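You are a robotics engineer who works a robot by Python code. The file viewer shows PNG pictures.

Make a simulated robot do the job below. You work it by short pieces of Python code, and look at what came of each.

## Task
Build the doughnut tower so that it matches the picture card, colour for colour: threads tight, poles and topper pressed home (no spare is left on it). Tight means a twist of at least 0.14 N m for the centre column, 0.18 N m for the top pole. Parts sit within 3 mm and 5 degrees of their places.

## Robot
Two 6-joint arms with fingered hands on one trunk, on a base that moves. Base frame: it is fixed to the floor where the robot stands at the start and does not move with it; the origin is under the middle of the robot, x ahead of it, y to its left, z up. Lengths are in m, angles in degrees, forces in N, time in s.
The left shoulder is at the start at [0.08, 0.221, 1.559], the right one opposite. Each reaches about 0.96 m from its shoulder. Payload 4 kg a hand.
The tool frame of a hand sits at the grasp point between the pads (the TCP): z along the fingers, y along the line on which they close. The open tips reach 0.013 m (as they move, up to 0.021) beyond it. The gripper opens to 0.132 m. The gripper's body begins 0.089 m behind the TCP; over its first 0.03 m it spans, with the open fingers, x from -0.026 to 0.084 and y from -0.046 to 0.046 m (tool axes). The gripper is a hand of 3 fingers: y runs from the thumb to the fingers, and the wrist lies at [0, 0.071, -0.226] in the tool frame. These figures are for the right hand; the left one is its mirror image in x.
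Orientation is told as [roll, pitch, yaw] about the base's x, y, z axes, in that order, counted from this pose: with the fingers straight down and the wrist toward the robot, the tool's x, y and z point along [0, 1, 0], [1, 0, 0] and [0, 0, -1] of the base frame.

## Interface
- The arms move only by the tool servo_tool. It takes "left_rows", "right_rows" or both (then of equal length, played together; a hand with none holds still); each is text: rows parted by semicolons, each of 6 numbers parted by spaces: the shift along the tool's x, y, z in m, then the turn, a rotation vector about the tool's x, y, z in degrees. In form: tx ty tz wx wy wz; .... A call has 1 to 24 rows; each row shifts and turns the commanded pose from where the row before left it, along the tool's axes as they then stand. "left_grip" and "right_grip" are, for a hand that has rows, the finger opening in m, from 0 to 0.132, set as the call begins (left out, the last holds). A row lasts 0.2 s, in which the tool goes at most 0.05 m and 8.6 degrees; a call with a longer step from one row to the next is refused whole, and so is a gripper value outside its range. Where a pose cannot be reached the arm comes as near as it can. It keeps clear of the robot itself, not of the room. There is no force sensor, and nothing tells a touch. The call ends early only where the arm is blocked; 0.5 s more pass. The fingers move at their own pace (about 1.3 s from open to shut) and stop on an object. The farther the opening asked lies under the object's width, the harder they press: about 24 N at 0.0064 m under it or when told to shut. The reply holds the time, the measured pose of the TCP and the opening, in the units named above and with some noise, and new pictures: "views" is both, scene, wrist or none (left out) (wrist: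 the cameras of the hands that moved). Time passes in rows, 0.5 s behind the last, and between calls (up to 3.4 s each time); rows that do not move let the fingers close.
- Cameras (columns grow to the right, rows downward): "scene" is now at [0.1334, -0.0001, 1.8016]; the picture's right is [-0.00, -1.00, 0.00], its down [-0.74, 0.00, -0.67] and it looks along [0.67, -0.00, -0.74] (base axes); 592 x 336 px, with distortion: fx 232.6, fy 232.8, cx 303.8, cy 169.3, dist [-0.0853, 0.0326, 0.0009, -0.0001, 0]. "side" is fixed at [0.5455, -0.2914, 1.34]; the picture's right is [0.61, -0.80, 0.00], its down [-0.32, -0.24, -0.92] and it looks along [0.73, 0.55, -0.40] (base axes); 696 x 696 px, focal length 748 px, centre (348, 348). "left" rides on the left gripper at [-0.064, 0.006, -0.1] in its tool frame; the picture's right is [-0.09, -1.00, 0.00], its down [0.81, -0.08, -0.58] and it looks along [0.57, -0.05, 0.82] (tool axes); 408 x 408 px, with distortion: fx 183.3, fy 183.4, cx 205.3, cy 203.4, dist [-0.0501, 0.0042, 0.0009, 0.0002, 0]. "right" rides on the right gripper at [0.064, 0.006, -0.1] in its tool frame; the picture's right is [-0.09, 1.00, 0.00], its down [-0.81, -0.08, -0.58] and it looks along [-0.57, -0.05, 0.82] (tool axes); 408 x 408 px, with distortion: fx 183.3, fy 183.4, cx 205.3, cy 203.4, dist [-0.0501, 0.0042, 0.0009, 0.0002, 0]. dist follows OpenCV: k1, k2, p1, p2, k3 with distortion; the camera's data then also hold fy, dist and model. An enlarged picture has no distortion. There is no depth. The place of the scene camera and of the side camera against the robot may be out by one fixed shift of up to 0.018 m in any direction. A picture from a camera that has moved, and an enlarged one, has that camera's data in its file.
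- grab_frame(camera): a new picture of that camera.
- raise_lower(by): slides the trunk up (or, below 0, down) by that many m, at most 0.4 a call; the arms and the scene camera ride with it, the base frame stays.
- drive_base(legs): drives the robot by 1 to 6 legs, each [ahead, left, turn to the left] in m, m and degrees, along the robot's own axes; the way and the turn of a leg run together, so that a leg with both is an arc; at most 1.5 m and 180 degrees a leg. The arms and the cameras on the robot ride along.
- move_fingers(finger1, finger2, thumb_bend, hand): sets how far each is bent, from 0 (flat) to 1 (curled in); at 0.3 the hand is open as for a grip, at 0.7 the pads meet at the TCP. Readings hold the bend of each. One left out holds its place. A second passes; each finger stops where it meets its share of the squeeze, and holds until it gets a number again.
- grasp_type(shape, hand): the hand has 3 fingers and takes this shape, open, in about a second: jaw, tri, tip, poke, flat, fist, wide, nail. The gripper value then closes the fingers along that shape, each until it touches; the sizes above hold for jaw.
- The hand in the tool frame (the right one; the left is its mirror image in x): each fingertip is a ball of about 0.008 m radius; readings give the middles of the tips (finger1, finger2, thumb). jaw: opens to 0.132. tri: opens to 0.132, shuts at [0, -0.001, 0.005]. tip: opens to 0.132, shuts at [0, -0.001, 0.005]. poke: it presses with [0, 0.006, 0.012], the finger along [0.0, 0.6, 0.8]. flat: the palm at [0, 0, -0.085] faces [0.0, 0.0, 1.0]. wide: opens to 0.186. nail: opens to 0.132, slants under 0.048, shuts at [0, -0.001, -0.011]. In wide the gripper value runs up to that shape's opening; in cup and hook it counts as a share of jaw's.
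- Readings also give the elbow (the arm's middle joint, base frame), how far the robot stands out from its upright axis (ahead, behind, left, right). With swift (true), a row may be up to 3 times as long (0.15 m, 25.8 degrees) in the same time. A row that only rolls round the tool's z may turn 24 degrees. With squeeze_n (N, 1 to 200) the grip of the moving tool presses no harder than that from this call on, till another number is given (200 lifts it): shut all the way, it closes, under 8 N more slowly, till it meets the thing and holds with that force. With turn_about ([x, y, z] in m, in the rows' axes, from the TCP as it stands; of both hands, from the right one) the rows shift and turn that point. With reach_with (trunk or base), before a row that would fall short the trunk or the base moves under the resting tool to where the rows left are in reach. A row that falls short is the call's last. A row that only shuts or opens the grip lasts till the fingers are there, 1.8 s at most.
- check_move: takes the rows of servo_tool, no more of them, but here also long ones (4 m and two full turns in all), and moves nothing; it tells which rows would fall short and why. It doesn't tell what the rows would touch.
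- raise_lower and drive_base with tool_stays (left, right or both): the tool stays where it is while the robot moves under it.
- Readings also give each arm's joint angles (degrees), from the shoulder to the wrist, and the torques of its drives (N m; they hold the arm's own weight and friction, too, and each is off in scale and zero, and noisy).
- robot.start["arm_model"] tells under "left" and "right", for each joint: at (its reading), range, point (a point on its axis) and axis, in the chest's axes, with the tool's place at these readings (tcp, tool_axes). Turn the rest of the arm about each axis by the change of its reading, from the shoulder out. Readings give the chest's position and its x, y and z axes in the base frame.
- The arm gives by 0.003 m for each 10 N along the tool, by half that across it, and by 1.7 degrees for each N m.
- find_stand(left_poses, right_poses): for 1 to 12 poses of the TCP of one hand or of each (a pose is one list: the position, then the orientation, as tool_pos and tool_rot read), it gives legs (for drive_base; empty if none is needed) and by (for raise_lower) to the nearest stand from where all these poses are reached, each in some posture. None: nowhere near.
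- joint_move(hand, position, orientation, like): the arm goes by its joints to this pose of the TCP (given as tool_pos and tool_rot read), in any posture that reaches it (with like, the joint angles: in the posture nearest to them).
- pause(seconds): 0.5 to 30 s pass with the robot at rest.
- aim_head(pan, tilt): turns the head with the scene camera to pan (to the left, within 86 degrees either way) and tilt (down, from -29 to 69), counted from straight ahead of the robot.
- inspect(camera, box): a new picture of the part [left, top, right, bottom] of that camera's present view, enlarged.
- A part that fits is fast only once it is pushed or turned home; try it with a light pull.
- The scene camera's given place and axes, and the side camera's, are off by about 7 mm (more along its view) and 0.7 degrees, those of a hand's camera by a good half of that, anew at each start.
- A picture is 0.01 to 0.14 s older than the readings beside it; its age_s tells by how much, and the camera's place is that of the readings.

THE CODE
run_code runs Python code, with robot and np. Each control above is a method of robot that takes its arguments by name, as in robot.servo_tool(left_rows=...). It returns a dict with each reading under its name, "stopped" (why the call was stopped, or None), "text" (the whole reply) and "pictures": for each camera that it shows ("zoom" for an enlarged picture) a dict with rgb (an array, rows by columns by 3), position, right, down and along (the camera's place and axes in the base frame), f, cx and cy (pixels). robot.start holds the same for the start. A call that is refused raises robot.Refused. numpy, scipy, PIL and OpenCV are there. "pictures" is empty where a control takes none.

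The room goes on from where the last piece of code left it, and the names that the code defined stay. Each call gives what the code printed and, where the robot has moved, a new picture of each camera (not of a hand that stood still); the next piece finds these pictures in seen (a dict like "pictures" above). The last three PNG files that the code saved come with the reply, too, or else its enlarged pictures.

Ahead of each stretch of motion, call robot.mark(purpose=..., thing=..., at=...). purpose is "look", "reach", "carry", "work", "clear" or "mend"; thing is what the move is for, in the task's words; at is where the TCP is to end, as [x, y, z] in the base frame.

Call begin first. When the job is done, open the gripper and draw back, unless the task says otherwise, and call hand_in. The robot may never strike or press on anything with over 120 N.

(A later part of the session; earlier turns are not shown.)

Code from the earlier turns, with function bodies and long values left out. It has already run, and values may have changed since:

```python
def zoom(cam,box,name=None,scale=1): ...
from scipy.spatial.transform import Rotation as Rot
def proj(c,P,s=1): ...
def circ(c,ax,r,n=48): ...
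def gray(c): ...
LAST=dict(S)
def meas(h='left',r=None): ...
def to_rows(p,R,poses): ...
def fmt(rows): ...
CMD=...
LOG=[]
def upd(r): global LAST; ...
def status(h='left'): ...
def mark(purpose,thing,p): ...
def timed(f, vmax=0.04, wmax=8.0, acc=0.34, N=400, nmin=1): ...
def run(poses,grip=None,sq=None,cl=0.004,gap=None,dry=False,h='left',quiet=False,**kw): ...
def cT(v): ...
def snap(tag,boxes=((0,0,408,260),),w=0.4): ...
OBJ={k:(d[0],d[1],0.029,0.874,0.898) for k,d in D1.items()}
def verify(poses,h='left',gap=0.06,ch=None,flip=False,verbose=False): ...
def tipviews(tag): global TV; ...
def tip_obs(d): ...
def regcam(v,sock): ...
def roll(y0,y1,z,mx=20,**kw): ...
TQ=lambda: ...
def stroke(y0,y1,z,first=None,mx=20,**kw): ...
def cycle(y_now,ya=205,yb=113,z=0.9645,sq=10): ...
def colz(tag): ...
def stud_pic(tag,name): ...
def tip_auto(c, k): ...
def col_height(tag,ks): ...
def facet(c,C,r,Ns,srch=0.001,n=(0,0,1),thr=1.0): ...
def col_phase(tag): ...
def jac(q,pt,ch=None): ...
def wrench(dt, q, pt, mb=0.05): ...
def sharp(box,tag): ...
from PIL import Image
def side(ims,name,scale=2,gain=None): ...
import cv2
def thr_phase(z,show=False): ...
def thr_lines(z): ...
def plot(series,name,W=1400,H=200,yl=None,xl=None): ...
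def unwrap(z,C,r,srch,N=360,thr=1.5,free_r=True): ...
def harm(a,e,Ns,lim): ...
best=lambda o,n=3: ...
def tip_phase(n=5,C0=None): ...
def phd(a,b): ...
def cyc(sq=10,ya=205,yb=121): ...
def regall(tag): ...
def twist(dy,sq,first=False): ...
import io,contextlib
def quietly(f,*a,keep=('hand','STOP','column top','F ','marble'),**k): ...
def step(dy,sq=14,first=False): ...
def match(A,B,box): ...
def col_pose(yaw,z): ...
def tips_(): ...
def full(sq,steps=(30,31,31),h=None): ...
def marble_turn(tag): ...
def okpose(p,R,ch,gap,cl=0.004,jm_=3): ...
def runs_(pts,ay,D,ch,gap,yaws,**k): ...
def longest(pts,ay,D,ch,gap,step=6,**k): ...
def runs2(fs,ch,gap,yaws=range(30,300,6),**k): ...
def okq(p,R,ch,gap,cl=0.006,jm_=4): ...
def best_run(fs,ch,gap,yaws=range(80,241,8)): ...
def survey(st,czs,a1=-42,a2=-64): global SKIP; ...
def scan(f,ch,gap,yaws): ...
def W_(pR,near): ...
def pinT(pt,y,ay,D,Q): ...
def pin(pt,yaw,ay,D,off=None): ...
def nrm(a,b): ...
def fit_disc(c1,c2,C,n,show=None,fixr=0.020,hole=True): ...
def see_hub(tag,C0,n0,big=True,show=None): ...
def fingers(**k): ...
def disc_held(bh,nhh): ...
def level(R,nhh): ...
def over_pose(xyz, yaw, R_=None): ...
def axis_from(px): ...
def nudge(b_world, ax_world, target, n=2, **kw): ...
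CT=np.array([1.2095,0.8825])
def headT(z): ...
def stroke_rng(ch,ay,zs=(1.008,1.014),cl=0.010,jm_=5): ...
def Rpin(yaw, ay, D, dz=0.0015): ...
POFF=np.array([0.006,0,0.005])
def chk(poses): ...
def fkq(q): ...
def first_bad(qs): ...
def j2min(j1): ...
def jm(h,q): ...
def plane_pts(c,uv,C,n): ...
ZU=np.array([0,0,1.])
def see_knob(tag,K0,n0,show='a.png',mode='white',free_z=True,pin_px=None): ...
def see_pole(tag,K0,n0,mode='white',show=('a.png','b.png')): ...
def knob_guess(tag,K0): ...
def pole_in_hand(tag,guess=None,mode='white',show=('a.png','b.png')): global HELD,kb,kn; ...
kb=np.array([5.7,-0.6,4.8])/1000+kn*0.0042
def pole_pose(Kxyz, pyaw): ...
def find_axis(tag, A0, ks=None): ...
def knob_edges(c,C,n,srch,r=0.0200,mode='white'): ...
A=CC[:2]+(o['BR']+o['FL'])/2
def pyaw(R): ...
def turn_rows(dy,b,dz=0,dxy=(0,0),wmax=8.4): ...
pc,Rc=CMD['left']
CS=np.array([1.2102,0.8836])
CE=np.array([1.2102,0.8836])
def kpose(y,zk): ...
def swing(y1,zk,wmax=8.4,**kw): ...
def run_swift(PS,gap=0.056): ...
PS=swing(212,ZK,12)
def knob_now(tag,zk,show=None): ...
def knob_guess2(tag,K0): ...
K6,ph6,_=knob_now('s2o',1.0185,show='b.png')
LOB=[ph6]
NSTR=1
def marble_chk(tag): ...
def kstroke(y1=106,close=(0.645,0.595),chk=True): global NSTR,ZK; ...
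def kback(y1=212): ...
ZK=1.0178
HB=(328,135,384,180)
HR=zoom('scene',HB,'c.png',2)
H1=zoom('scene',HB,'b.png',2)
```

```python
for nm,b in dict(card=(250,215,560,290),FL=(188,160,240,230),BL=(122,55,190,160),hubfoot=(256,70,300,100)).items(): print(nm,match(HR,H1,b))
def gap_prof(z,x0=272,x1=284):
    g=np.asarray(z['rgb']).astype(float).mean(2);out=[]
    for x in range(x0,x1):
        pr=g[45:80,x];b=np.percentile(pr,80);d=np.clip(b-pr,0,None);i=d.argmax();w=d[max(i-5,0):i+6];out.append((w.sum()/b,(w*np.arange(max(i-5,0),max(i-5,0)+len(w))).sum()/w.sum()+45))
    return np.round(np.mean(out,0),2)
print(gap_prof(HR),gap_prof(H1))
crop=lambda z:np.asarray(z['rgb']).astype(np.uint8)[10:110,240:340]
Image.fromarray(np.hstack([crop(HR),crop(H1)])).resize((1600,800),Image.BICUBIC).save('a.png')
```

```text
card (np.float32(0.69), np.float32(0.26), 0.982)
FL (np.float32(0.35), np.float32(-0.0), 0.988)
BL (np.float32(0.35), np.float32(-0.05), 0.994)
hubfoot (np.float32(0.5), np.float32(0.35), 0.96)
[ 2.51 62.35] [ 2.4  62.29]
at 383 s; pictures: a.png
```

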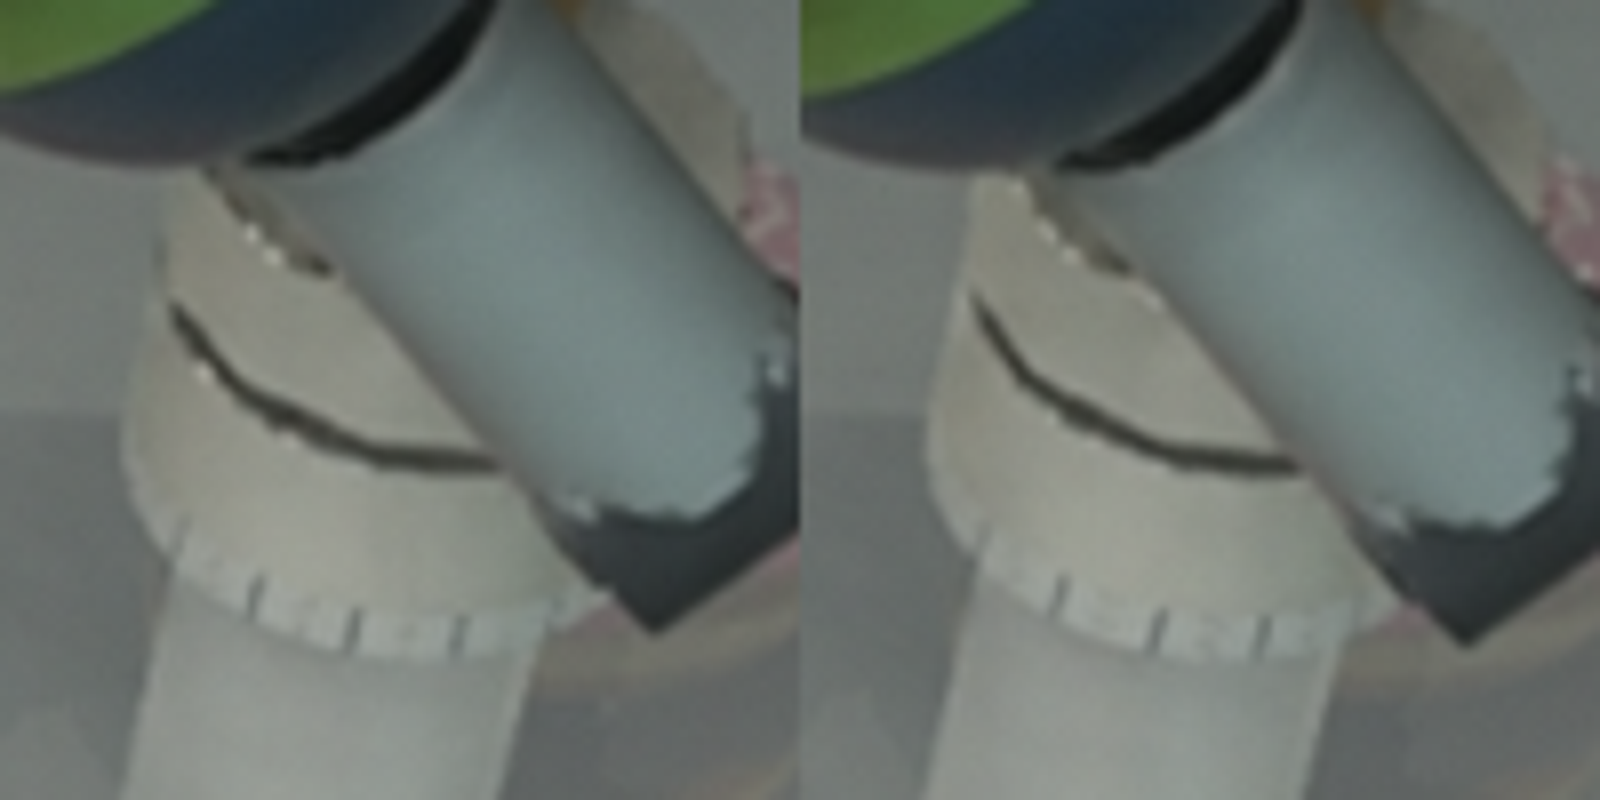

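```python
for r in LOG[-12:]: print(r['t'],round(pyaw(meas('left',r)[1])),r['left_bend'],r['left_joint torques'],(meas('left',r)[0]).round(4))
free=[np.array(r['left_joint torques']) for r in LOG[-12:] if r['left_bend'][1]<0.55 and pyaw(meas('left',r)[1])<115]
TB=np.mean(free,0);pt=np.r_[CT,1.012]
for r in LOG[-12:]:
    if r['left_bend'][1]>0.55 and pyaw(meas('left',r)[1])<115: wrench(np.array(r['left_joint torques'])-TB,r['left_joint angles'],pt)
print(jac(LAST['left_joint angles'],pt))
```

```text
360.3 186 [0.53, 0.58, 0.59] [0.14, 22.79, 0.51, 8.94, -0.35, 0.48, -0.29] [1.2124 0.884  1.0294]
361.6 186 [0.53, 0.58, 0.59] [0.38, 23.82, 0.56, 9.29, -0.64, 0.74, -0.34] [1.2118 0.8833 1.0212]
362.2 186 [0.53, 0.58, 0.59] [0.7, 22.71, 0.74, 7.89, -0.46, 0.57, -0.21] [1.2119 0.8832 1.0209]
365.2 107 [0.53, 0.58, 0.59] [0.08, 23.95, 0.53, 7.26, 0.47, 0.43, -0.32] [1.2109 0.8816 1.0208]
366.2 107 [0.53, 0.53, 0.53] [-0.28, 24.81, 0.97, 7.43, 0.47, 0.08, -0.26] [1.2122 0.8833 1.0186]
368.9 212 [0.53, 0.53, 0.53] [-0.21, 25.07, 0.79, 8.06, -0.74, 0.2, -0.23] [1.2112 0.8869 1.0211]
369.8 212 [0.53, 0.58, 0.59] [-0.31, 24.88, 0.42, 8.45, -0.54, 0.62, -0.29] [1.2102 0.886  1.0211]
373.4 106 [0.53, 0.59, 0.59] [-1.73, 24.25, 0.39, 7.43, 0.7, -0.2, -0.34] [1.2104 0.8823 1.0188]
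374.2 106 [0.53, 0.53, 0.53] [0.2, 24.51, 0.63, 7.94, 0.58, -0.12, -0.25] [1.2113 0.8816 1.0183]
376.9 212 [0.53, 0.53, 0.53] [0.04, 25.06, 0.47, 8.27, -0.74, 0.25, -0.19] [1.2108 0.8852 1.0195]
378.3 212 [0.53, 0.59, 0.58] [-0.88, 25.78, 0.86, 8.35, -0.54, 0.71, -0.17] [1.2102 0.8852 1.0191]
382.6 106 [0.53, 0.59, 0.58] [-2.05, 24.85, 0.6, 8.34, 1.17, -0.3, -0.4] [1.2103 0.882  1.019 ]
F [ 2.1  1.7 -2.3] M [-0.01 -0.02 -0.02] +- 0.069 chi 1.6
F [ 1.6 -1.1 -0.9] M [ 0.01  0.02 -0.05] +- 0.071 chi 1.5
F [ 1.4 -2.4  1.5] M [0.01 0.01 0.06] +- 0.071 chi 1.6
[[-0.5023  0.5251 -0.0028 -0.0019  0.0006  1.    ]
 [ 0.2678  0.3722  0.7141  0.8109 -0.5852  0.0019]
 [ 0.1397  0.1936  0.4079  0.8109 -0.5852  0.0019]
 [ 0.1601 -0.1126  0.1299 -0.5851 -0.8109  0.0115]
 [ 0.0956  0.2169  0.0449  0.5721 -0.4027  0.7145]
 [-0.0763 -0.003  -0.0591 -0.538   0.4733  0.6975]]
at 383 s; pictures: none, as the robot has not moved
```

```python
def run_swift(PS,gap=0.056,**kw):
    v=verify(PS,gap=gap);assert not isinstance(v,str) and v[0][0]>0.005 and v[1]>3,v
    rows,pe,Re=to_rows(*CMD['left'],PS);t=robot.check_move(left_rows=fmt(rows))['text'];assert t.startswith('every'),t
    r=upd(robot.servo_tool(left_rows=fmt(rows),swift=True,**kw));CMD['left']=(pe,Re)
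    if r['stopped']: status();raise RuntimeError(r['stopped'])
def kback(y1=212,**kw):
    fingers(finger2=0.535,thumb_bend=0.535)
    run_swift(swing(y1,ZK,12),**kw);K_,ph,_=knob_now('so',ZK);LOB.append(ph);return K_,ph
CE=np.array([1.2088,0.8832]);CS=np.array([1.2098,0.8832])
kback(squeeze_n=18)
d=kstroke(194,close=(0.67,0.598),chk=False)
```

```text
t 383.5 bend [0.53, 0.53, 0.53] tips [[-11.1, 37.1, 5.3], [12.6, 37.0, 6.1], [-0.2, -37.0, 4.6]]
knob top [1.2109 0.8837 1.0164] lobes -12.6 amp 0.31 inl 132 180 in hand (pinch level) [ 4.5 -0.9  4.6]
t 388.0 bend [0.53, 0.59, 0.59] tips [[-11.1, 37.1, 5.3], [11.6, 26.0, 8.2], [0.8, -27.6, 3.6]]
knob top [1.2107 0.8835 1.0173] lobes 0.3 amp 0.34 inl 119 149 in hand (pinch level) [ 4.1 -0.7  3.9]
stroke 4 t 389.3 hand -18 lag 0.9 err [ 0.1 -0.6 -0.2] tq [ 1.02 22.46  0.62  8.78 -0.42  0.37 -0.3 ] tips [[11.6, 26.0, 8.2], [0.6, -27.4, 4.2]]
at 389 s; pictures: scene, left, side, a.png
```

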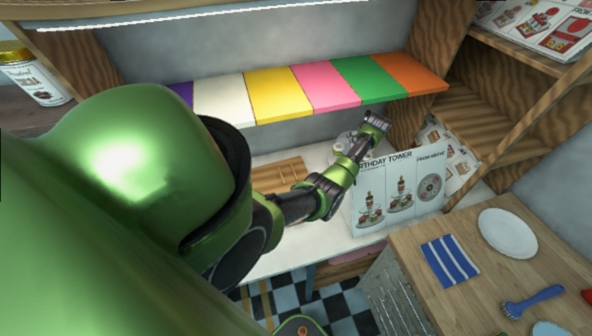

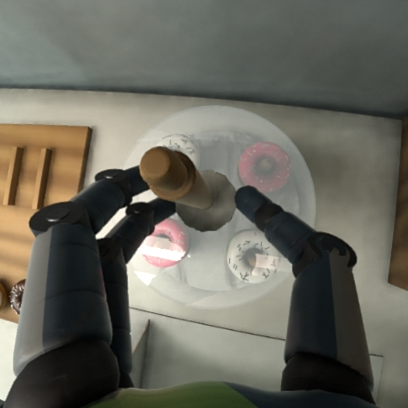

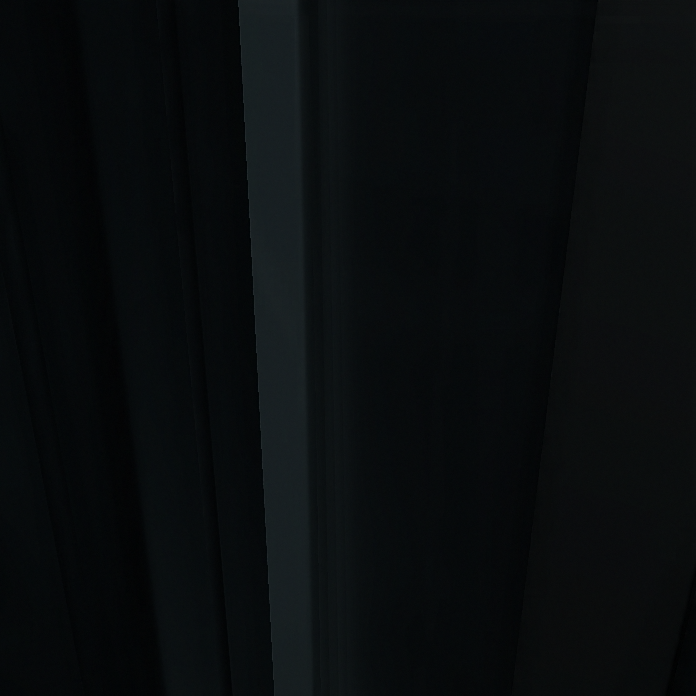

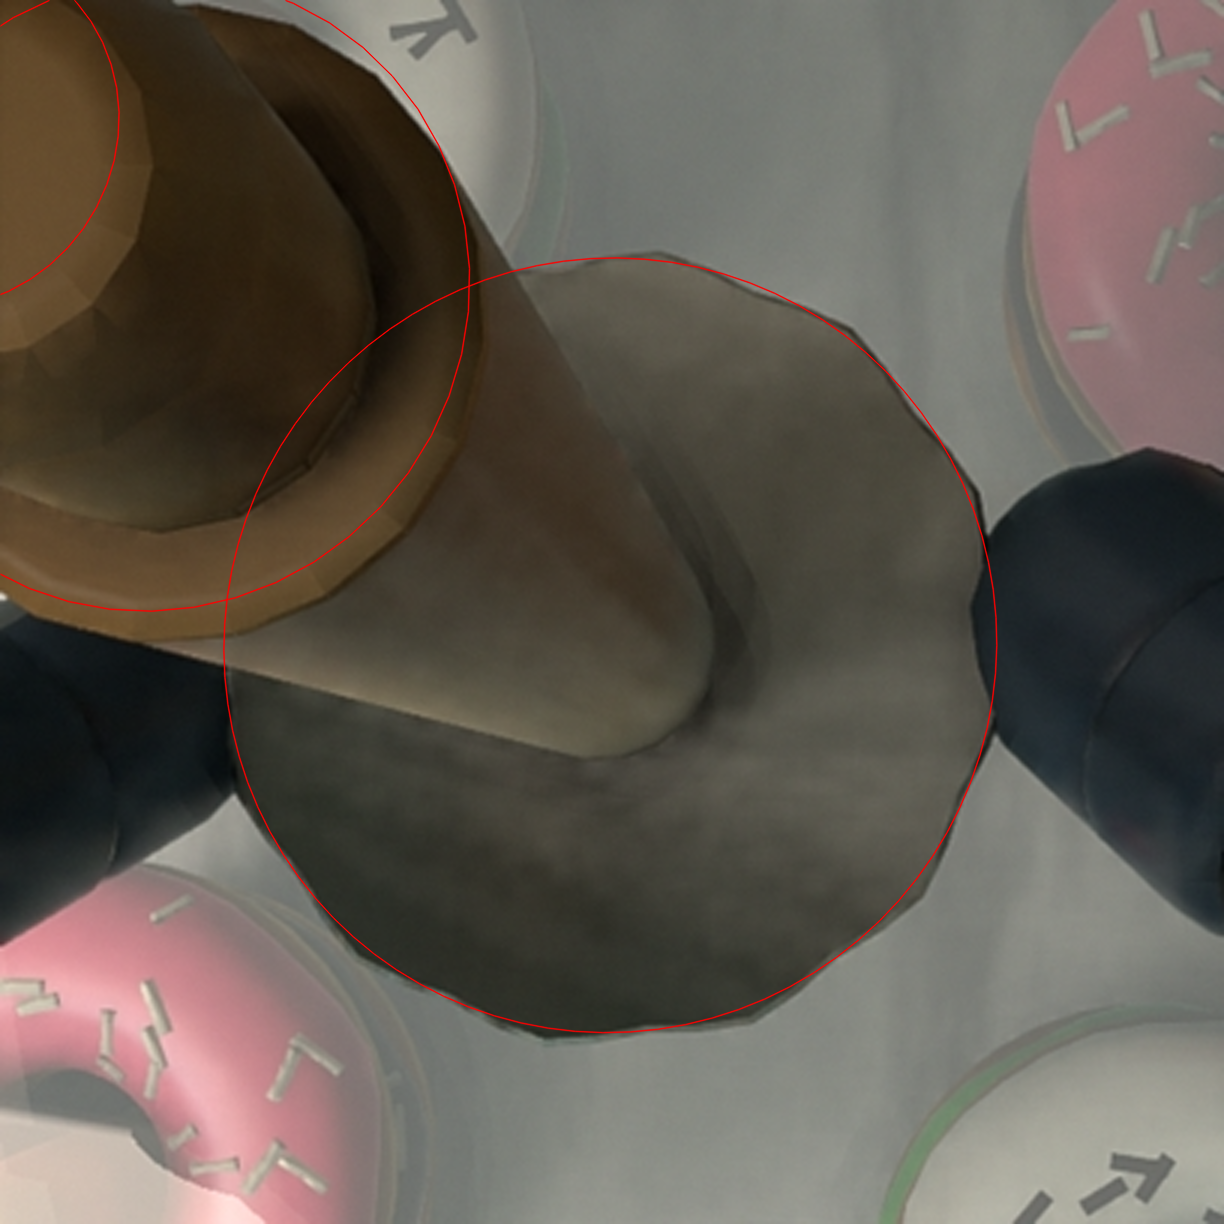

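```python
def head_chk():
    global H1
    H1=zoom('scene',HB);c=match(HR,H1,(250,215,560,290));f=match(HR,H1,(188,160,240,230));b=match(HR,H1,(122,55,190,160))
    print('head: FL',np.round(np.array(f[:2])-c[:2],1),'BL',np.round(np.array(b[:2])-c[:2],1),'gap',gap_prof(H1));GAPS.append(crop(H1))
    a=np.hstack(GAPS[-4:]);Image.fromarray(a).resize((a.shape[1]*4,400),Image.BICUBIC).save('b.png')
GAPS=[crop(HR),crop(H1)]
d=kstroke(106,close=None,chk=False);head_chk()
```

```text
knob top [1.2083 0.8827 1.0173] lobes 5.5 amp 0.32 inl 118 150 in hand (pinch level) [ 4.9 -0.3  4.1]
stroke 5 t 392.3 hand -88 lag 3.2 err [-0.9 -0.   0.8] tq [ 0.82 24.24  0.73  7.93  0.2  -0.03 -0.17] tips [[11.6, 26.0, 8.2], [0.6, -27.4, 4.2]]
head: FL [0.2 0.2] BL [0.2 0.2] gap [ 1.79 63.02]
at 392 s; pictures: scene, left, side, a.png, b.png
```

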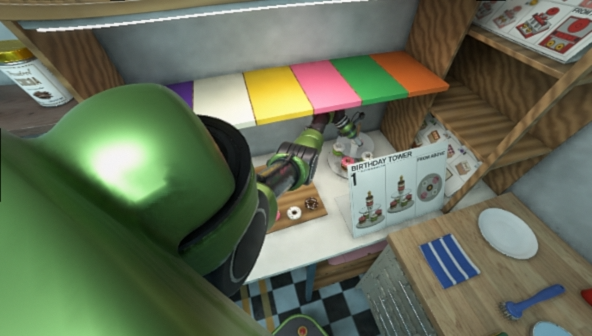

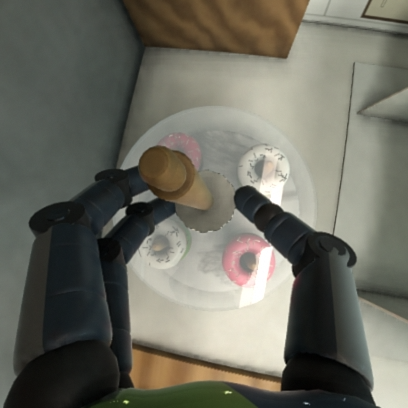

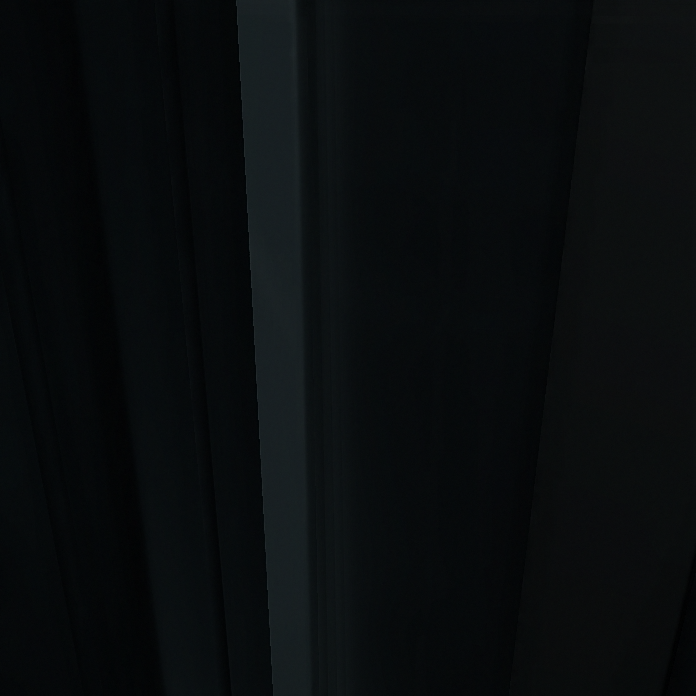

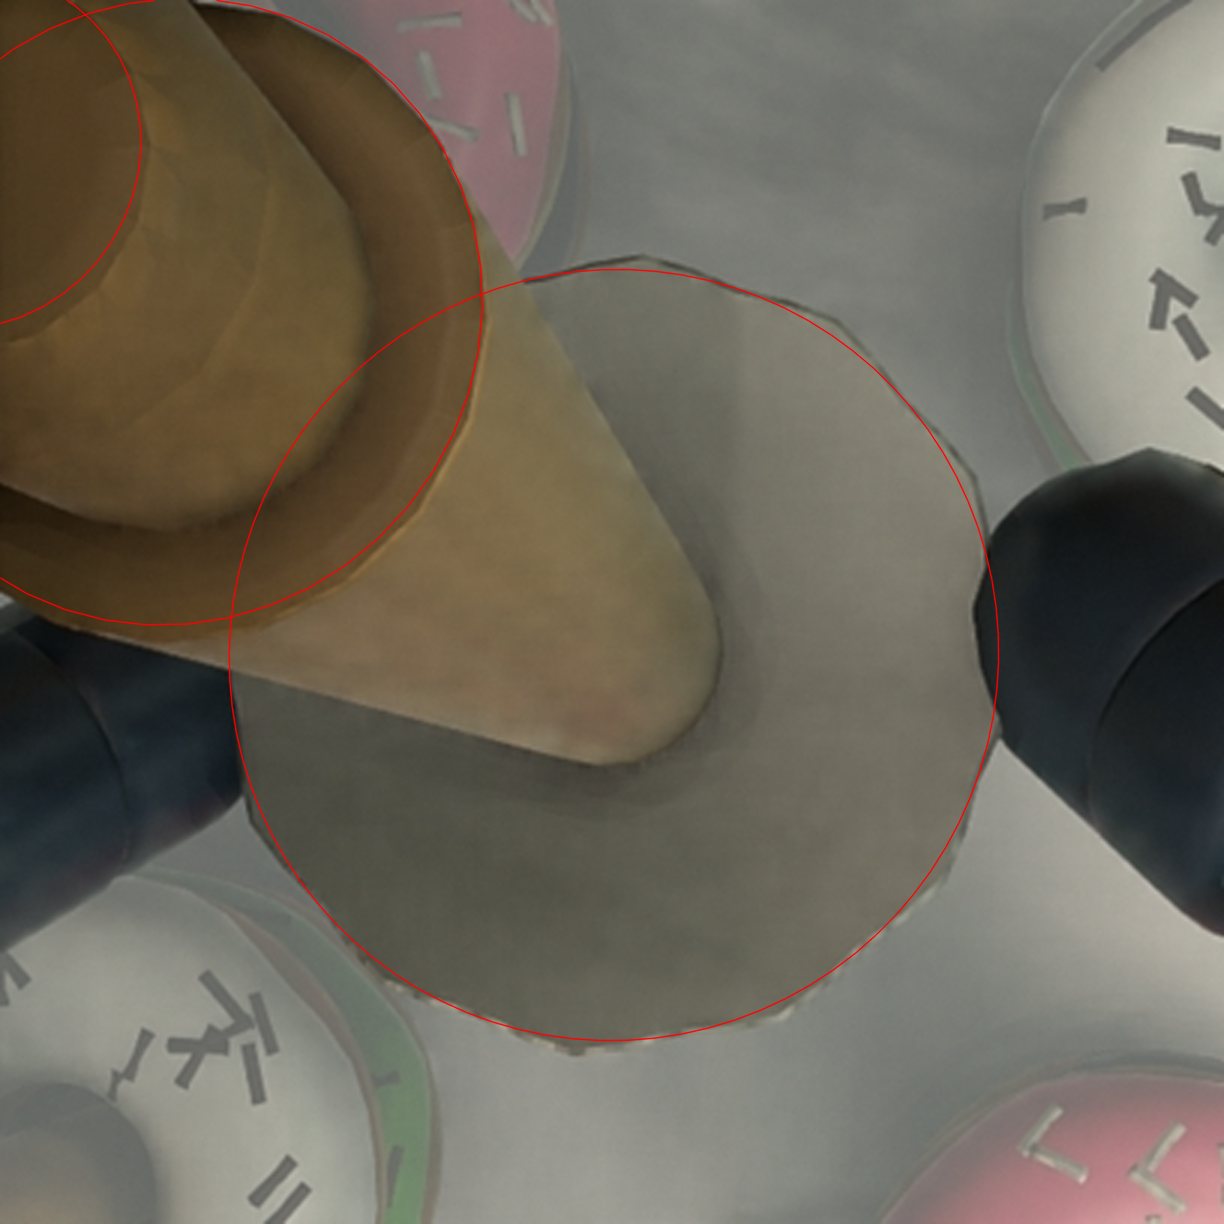

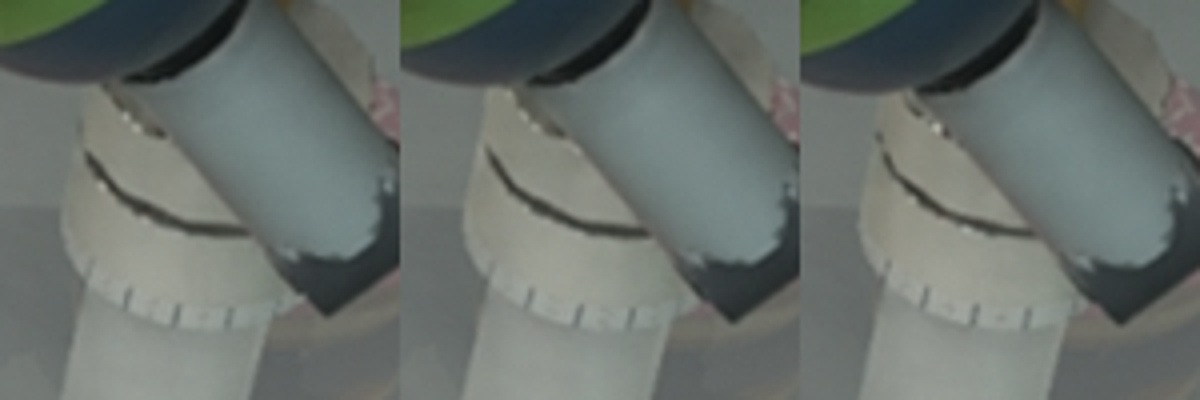

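```python
for i in range(2):
    quietly(kback,keep=('knob',));d=quietly(kstroke,106,close=(0.67,0.598),chk=False,keep=('stroke',));head_chk()
    if abs(d)>8 or gap_prof(H1)[0]<0.9: break
```

```text
knob top [1.2095 0.8836 1.0163] lobes 5.9 amp 0.31 inl 145 181 in hand (pinch level) [ 4.2 -0.1  4.8]
stroke 6 t 402.1 hand -106 lag -0.2 err [-1.   1.5 -0.6] tq [-0.96 24.28  0.93  7.22  0.75 -0.44 -0.26] tips [[12.0, 24.9, 6.6], [-0.5, -27.5, 2.5]]
head: FL [-0.1 -0.1] BL [-0.1 -0.2] gap [ 1.94 62.88]
knob top [1.2094 0.8843 1.0169] lobes -9.5 amp 0.34 inl 137 181 in hand (pinch level) [ 4.3 -0.   3.6]
stroke 7 t 411.6 hand -106 lag 9.7 err [-1.7  0.8 -1.3] tq [-1.07 23.68  0.79  7.15  0.64 -0.27 -0.3 ] tips [[11.9, 25.2, 8.1], [-0.2, -27.1, 3.6]]
head: FL [-0.1 -0.1] BL [-0.1 -0.1] gap [ 1.78 62.85]
at 412 s; pictures: scene, side, a.png, b.png
```

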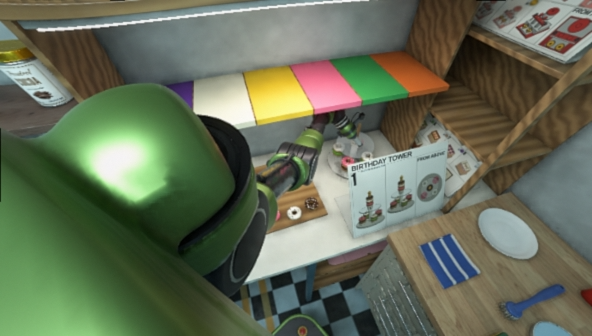

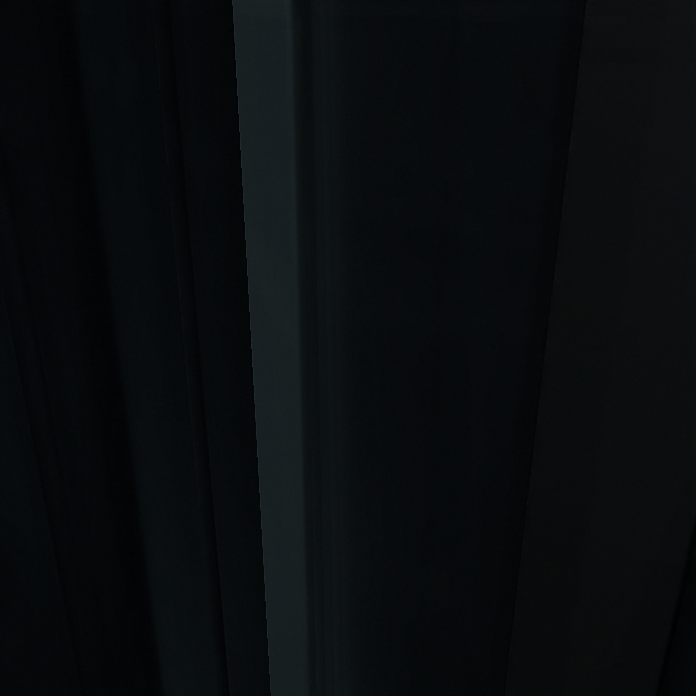

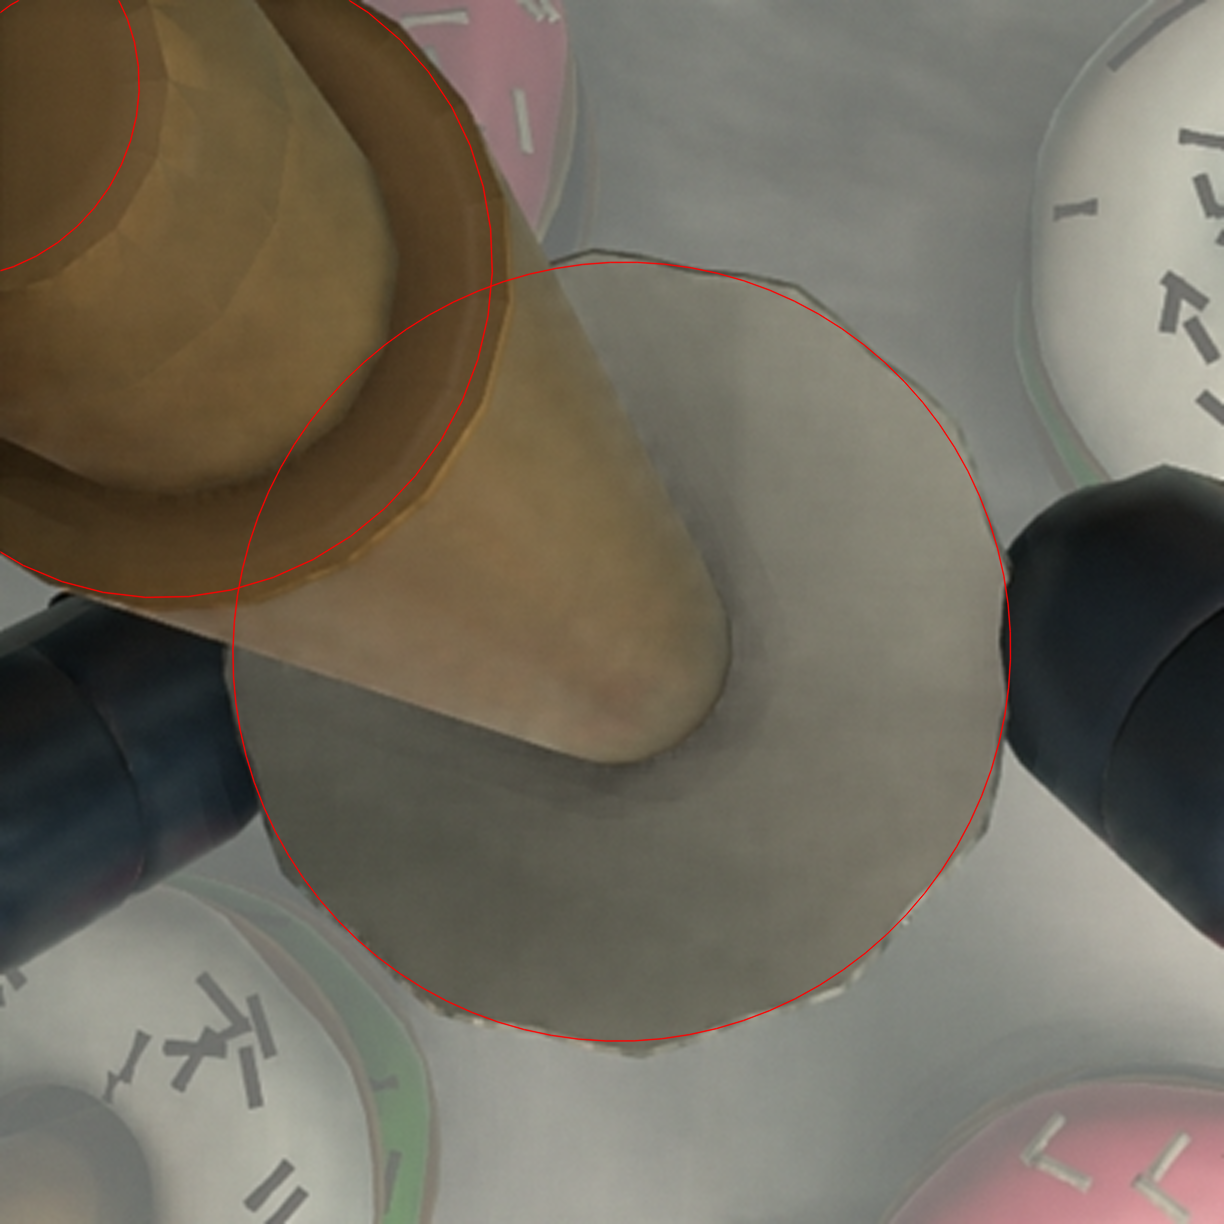

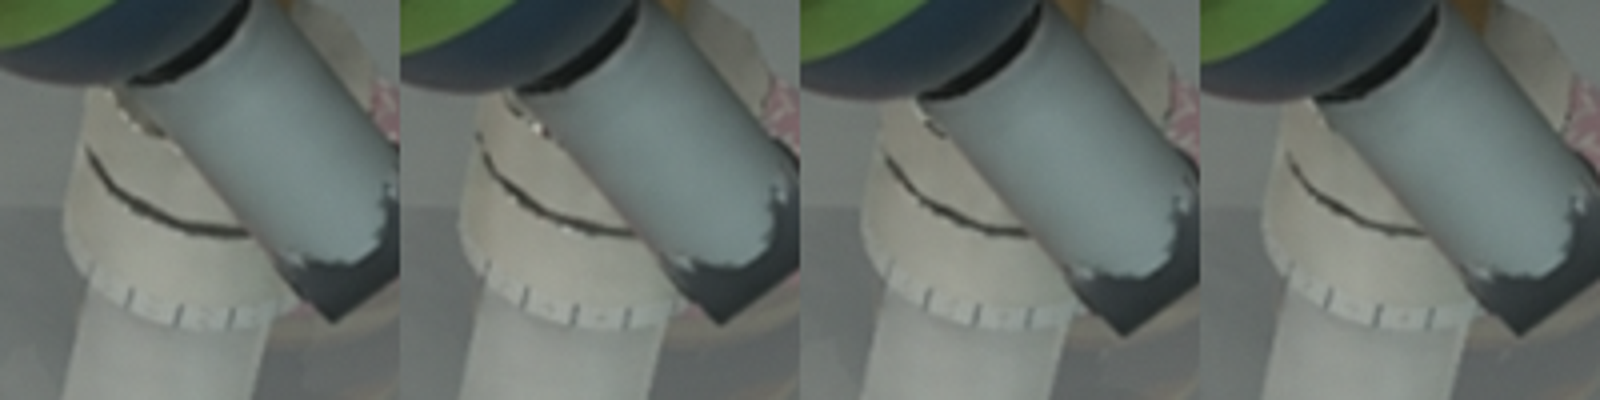

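```python
def kstroke(y1=106,close=(0.67,0.598),chk=False):
    global ZK,NSTR
    y0=pyaw(CMD['left'][1])
    if close: fingers(finger2=close[0],thumb_bend=close[1])
    ZK-=0.001*(y0-y1)/360;PS=swing(y1,ZK);run(PS,gap=0.056,quiet=True);NSTR+=1
    K_,ph,_=knob_now('s',ZK,show='a.png');d=(ph-LOB[-1]+(y0-y1)+8)%30-8;LOB.append(ph)
    p,R=meas();print('stroke',NSTR,'t',LAST['t'],'hand %.0f'%(y1-y0),'lag %.1f'%d,'z %.4f'%K_[2],'err',((p-CMD['left'][0])*1000).round(1),'tq',TQ(),'tips',(np.array(LAST['left_fingertips'])[1:]*1000).round(1).tolist())
    if y1<112: wrench(TQ()-TB,LAST['left_joint angles'],pt)
    return d
ZK=1.0164;CS=np.array([1.2096,0.8838]);CE=np.array([1.2082,0.8836])
for i in range(3):
    quietly(kback,keep=('knob',));d=quietly(kstroke,keep=('stroke','F '));head_chk()
    if abs(d)>12 or gap_prof(H1)[0]<1.0: break
```

```text
knob top [1.211  0.8838 1.0161] lobes 14.3 amp 0.32 inl 142 179 in hand (pinch level) [ 4.4 -0.6  3.4]
stroke 8 t 421.3 hand -106 lag -1.5 z 1.0152 err [-0.2  0.6 -1.9] tq [ 1.02 24.44  0.37  7.29  0.04  0.06 -0.15] tips [[12.1, 25.8, 8.1], [0.0, -26.9, 4.4]]
F [-1.1  1.3 -1. ] M [ 0.    0.01 -0.06] +- 0.072 chi 1.0
head: FL [0.5 0.1] BL [0.5 0.2] gap [ 1.38 63.29]
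knob top [1.2097 0.8827 1.0153] lobes -2.8 amp 0.35 inl 133 179 in hand (pinch level) [ 4.7 -0.7  3. ]
stroke 9 t 431.0 hand -106 lag 2.8 z 1.0158 err [-2.3  0.7 -0.8] tq [ 0.6  23.52  0.68  7.1   0.39 -0.62 -0.18] tips [[11.9, 23.9, 8.5], [0.6, -28.4, 5.2]]
F [-2.5 -1.4  0.3] M [-0.01 -0.02 -0.12] +- 0.072 chi 1.3
head: FL [ 0.  -0.2] BL [ 0.  -0.3] gap [ 1.92 55.66]
knob top [1.2099 0.8836 1.0154] lobes 14.8 amp 0.31 inl 131 180 in hand (pinch level) [ 4.6 -0.6  3.2]
stroke 10 t 441.4 hand -106 lag 7.0 z 1.0155 err [-0.6 -0.6 -1.2] tq [-1.65 24.54  0.81  7.83  0.96 -0.33 -0.37] tips [[12.2, 26.8, 8.3], [0.2, -26.8, 3.4]]
F [ 1.  -2.   0.6] M [ 0.    0.   -0.01] +- 0.072 chi 0.7
head: FL [-0.1 -0.2] BL [-0.  -0.3] gap [ 1.34 56.62]
at 441 s; pictures: scene, side, a.png, b.png
```

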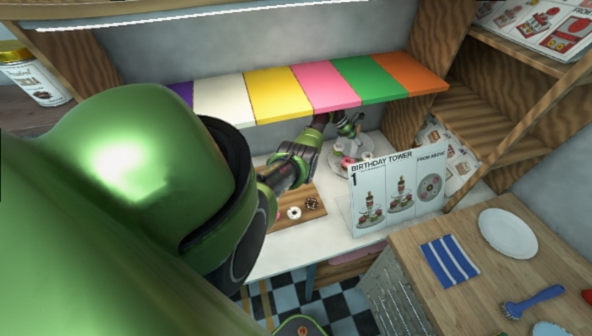

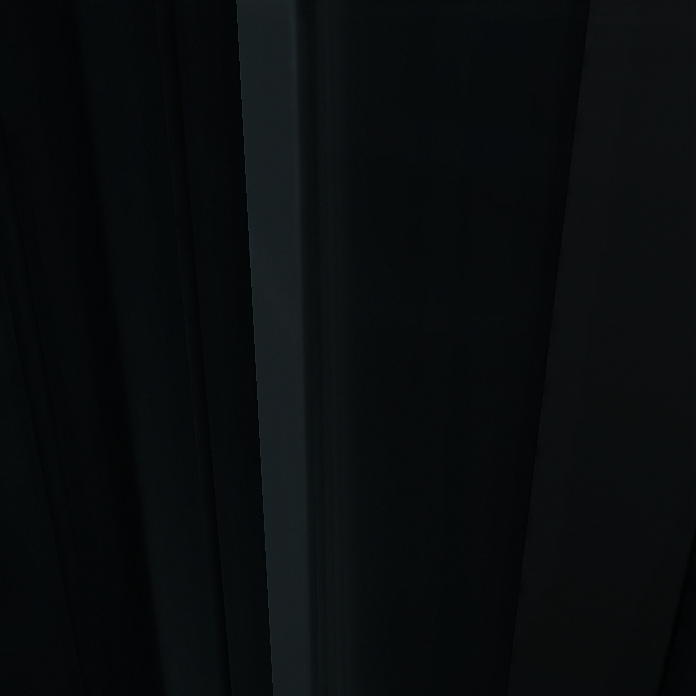

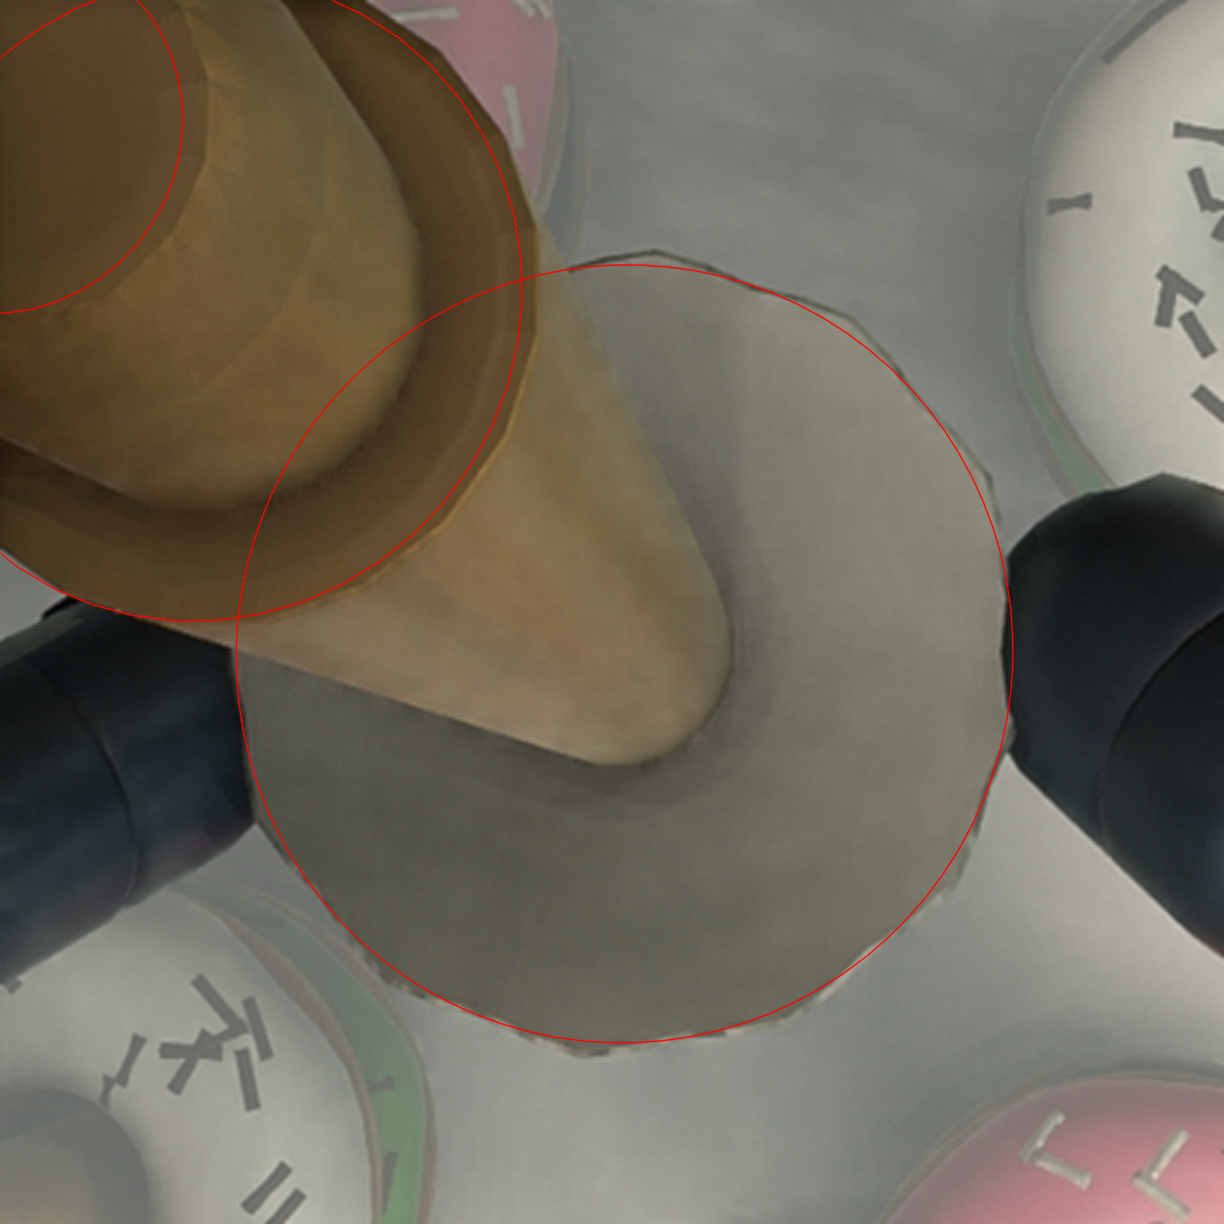

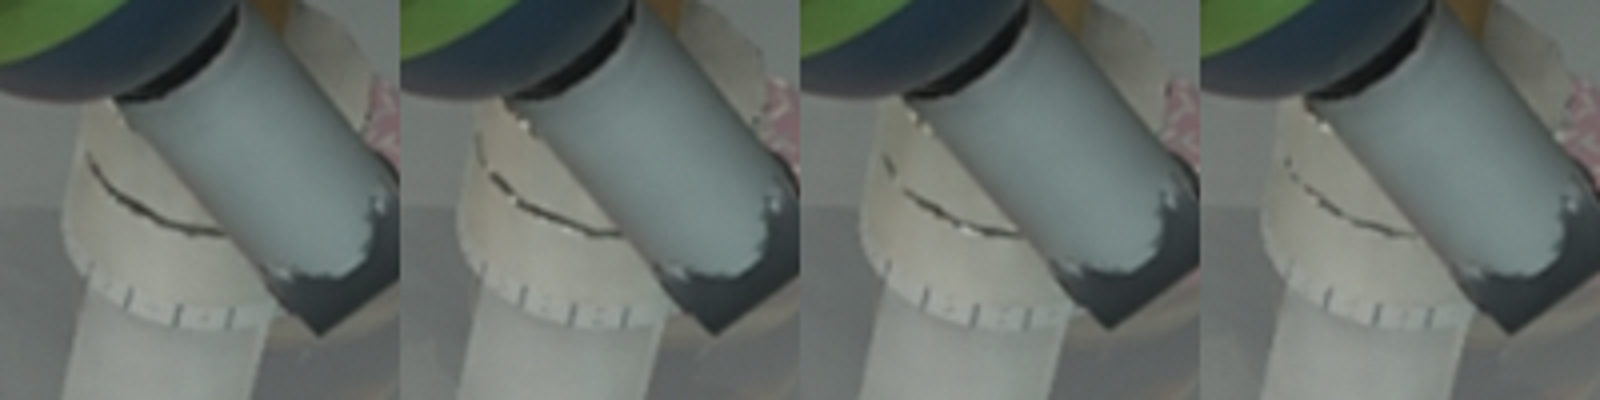

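```python
status()
print(ZK,CS,CE)
```

```text
t 441.4 left p [1.2093 0.882  1.0164] err mm [-0.6 -0.6 -1.2] rot [-0.36  0.45  0.24] gap 0.0496 q [29.3, 48.5, 0.0, 40.5, 45.5, -93.7, 27.2] chest z 1.469 stopped None
1.015516666384652 [1.2096 0.8838] [1.2082 0.8836]
at 441 s; pictures: none, as the robot has not moved
```

```python
mark('work','top pole',[*CS,ZK])
K_,ph=quietly(kback,keep=('STOP',))
print(K_,ph)
d=quietly(kstroke,y1=180,keep=('stroke','STOP','F '))
head_chk()
```

```text
[1.2101 0.8841 1.0147] 5.538206451521655
stroke 11 t 448.8 hand -32 lag 0.2 z 1.0158 err [-1.7  0.8 -1.1] tq [ 0.22 20.13  0.73  7.96 -0.05  0.03 -0.07] tips [[12.0, 23.7, 7.1], [0.0, -28.5, 4.5]]
head: FL [151.3 -38.1] BL [ 0.4 -0. ] gap [ 4.82 49.75]
at 449 s; pictures: scene, left, side, a.png, b.png
```

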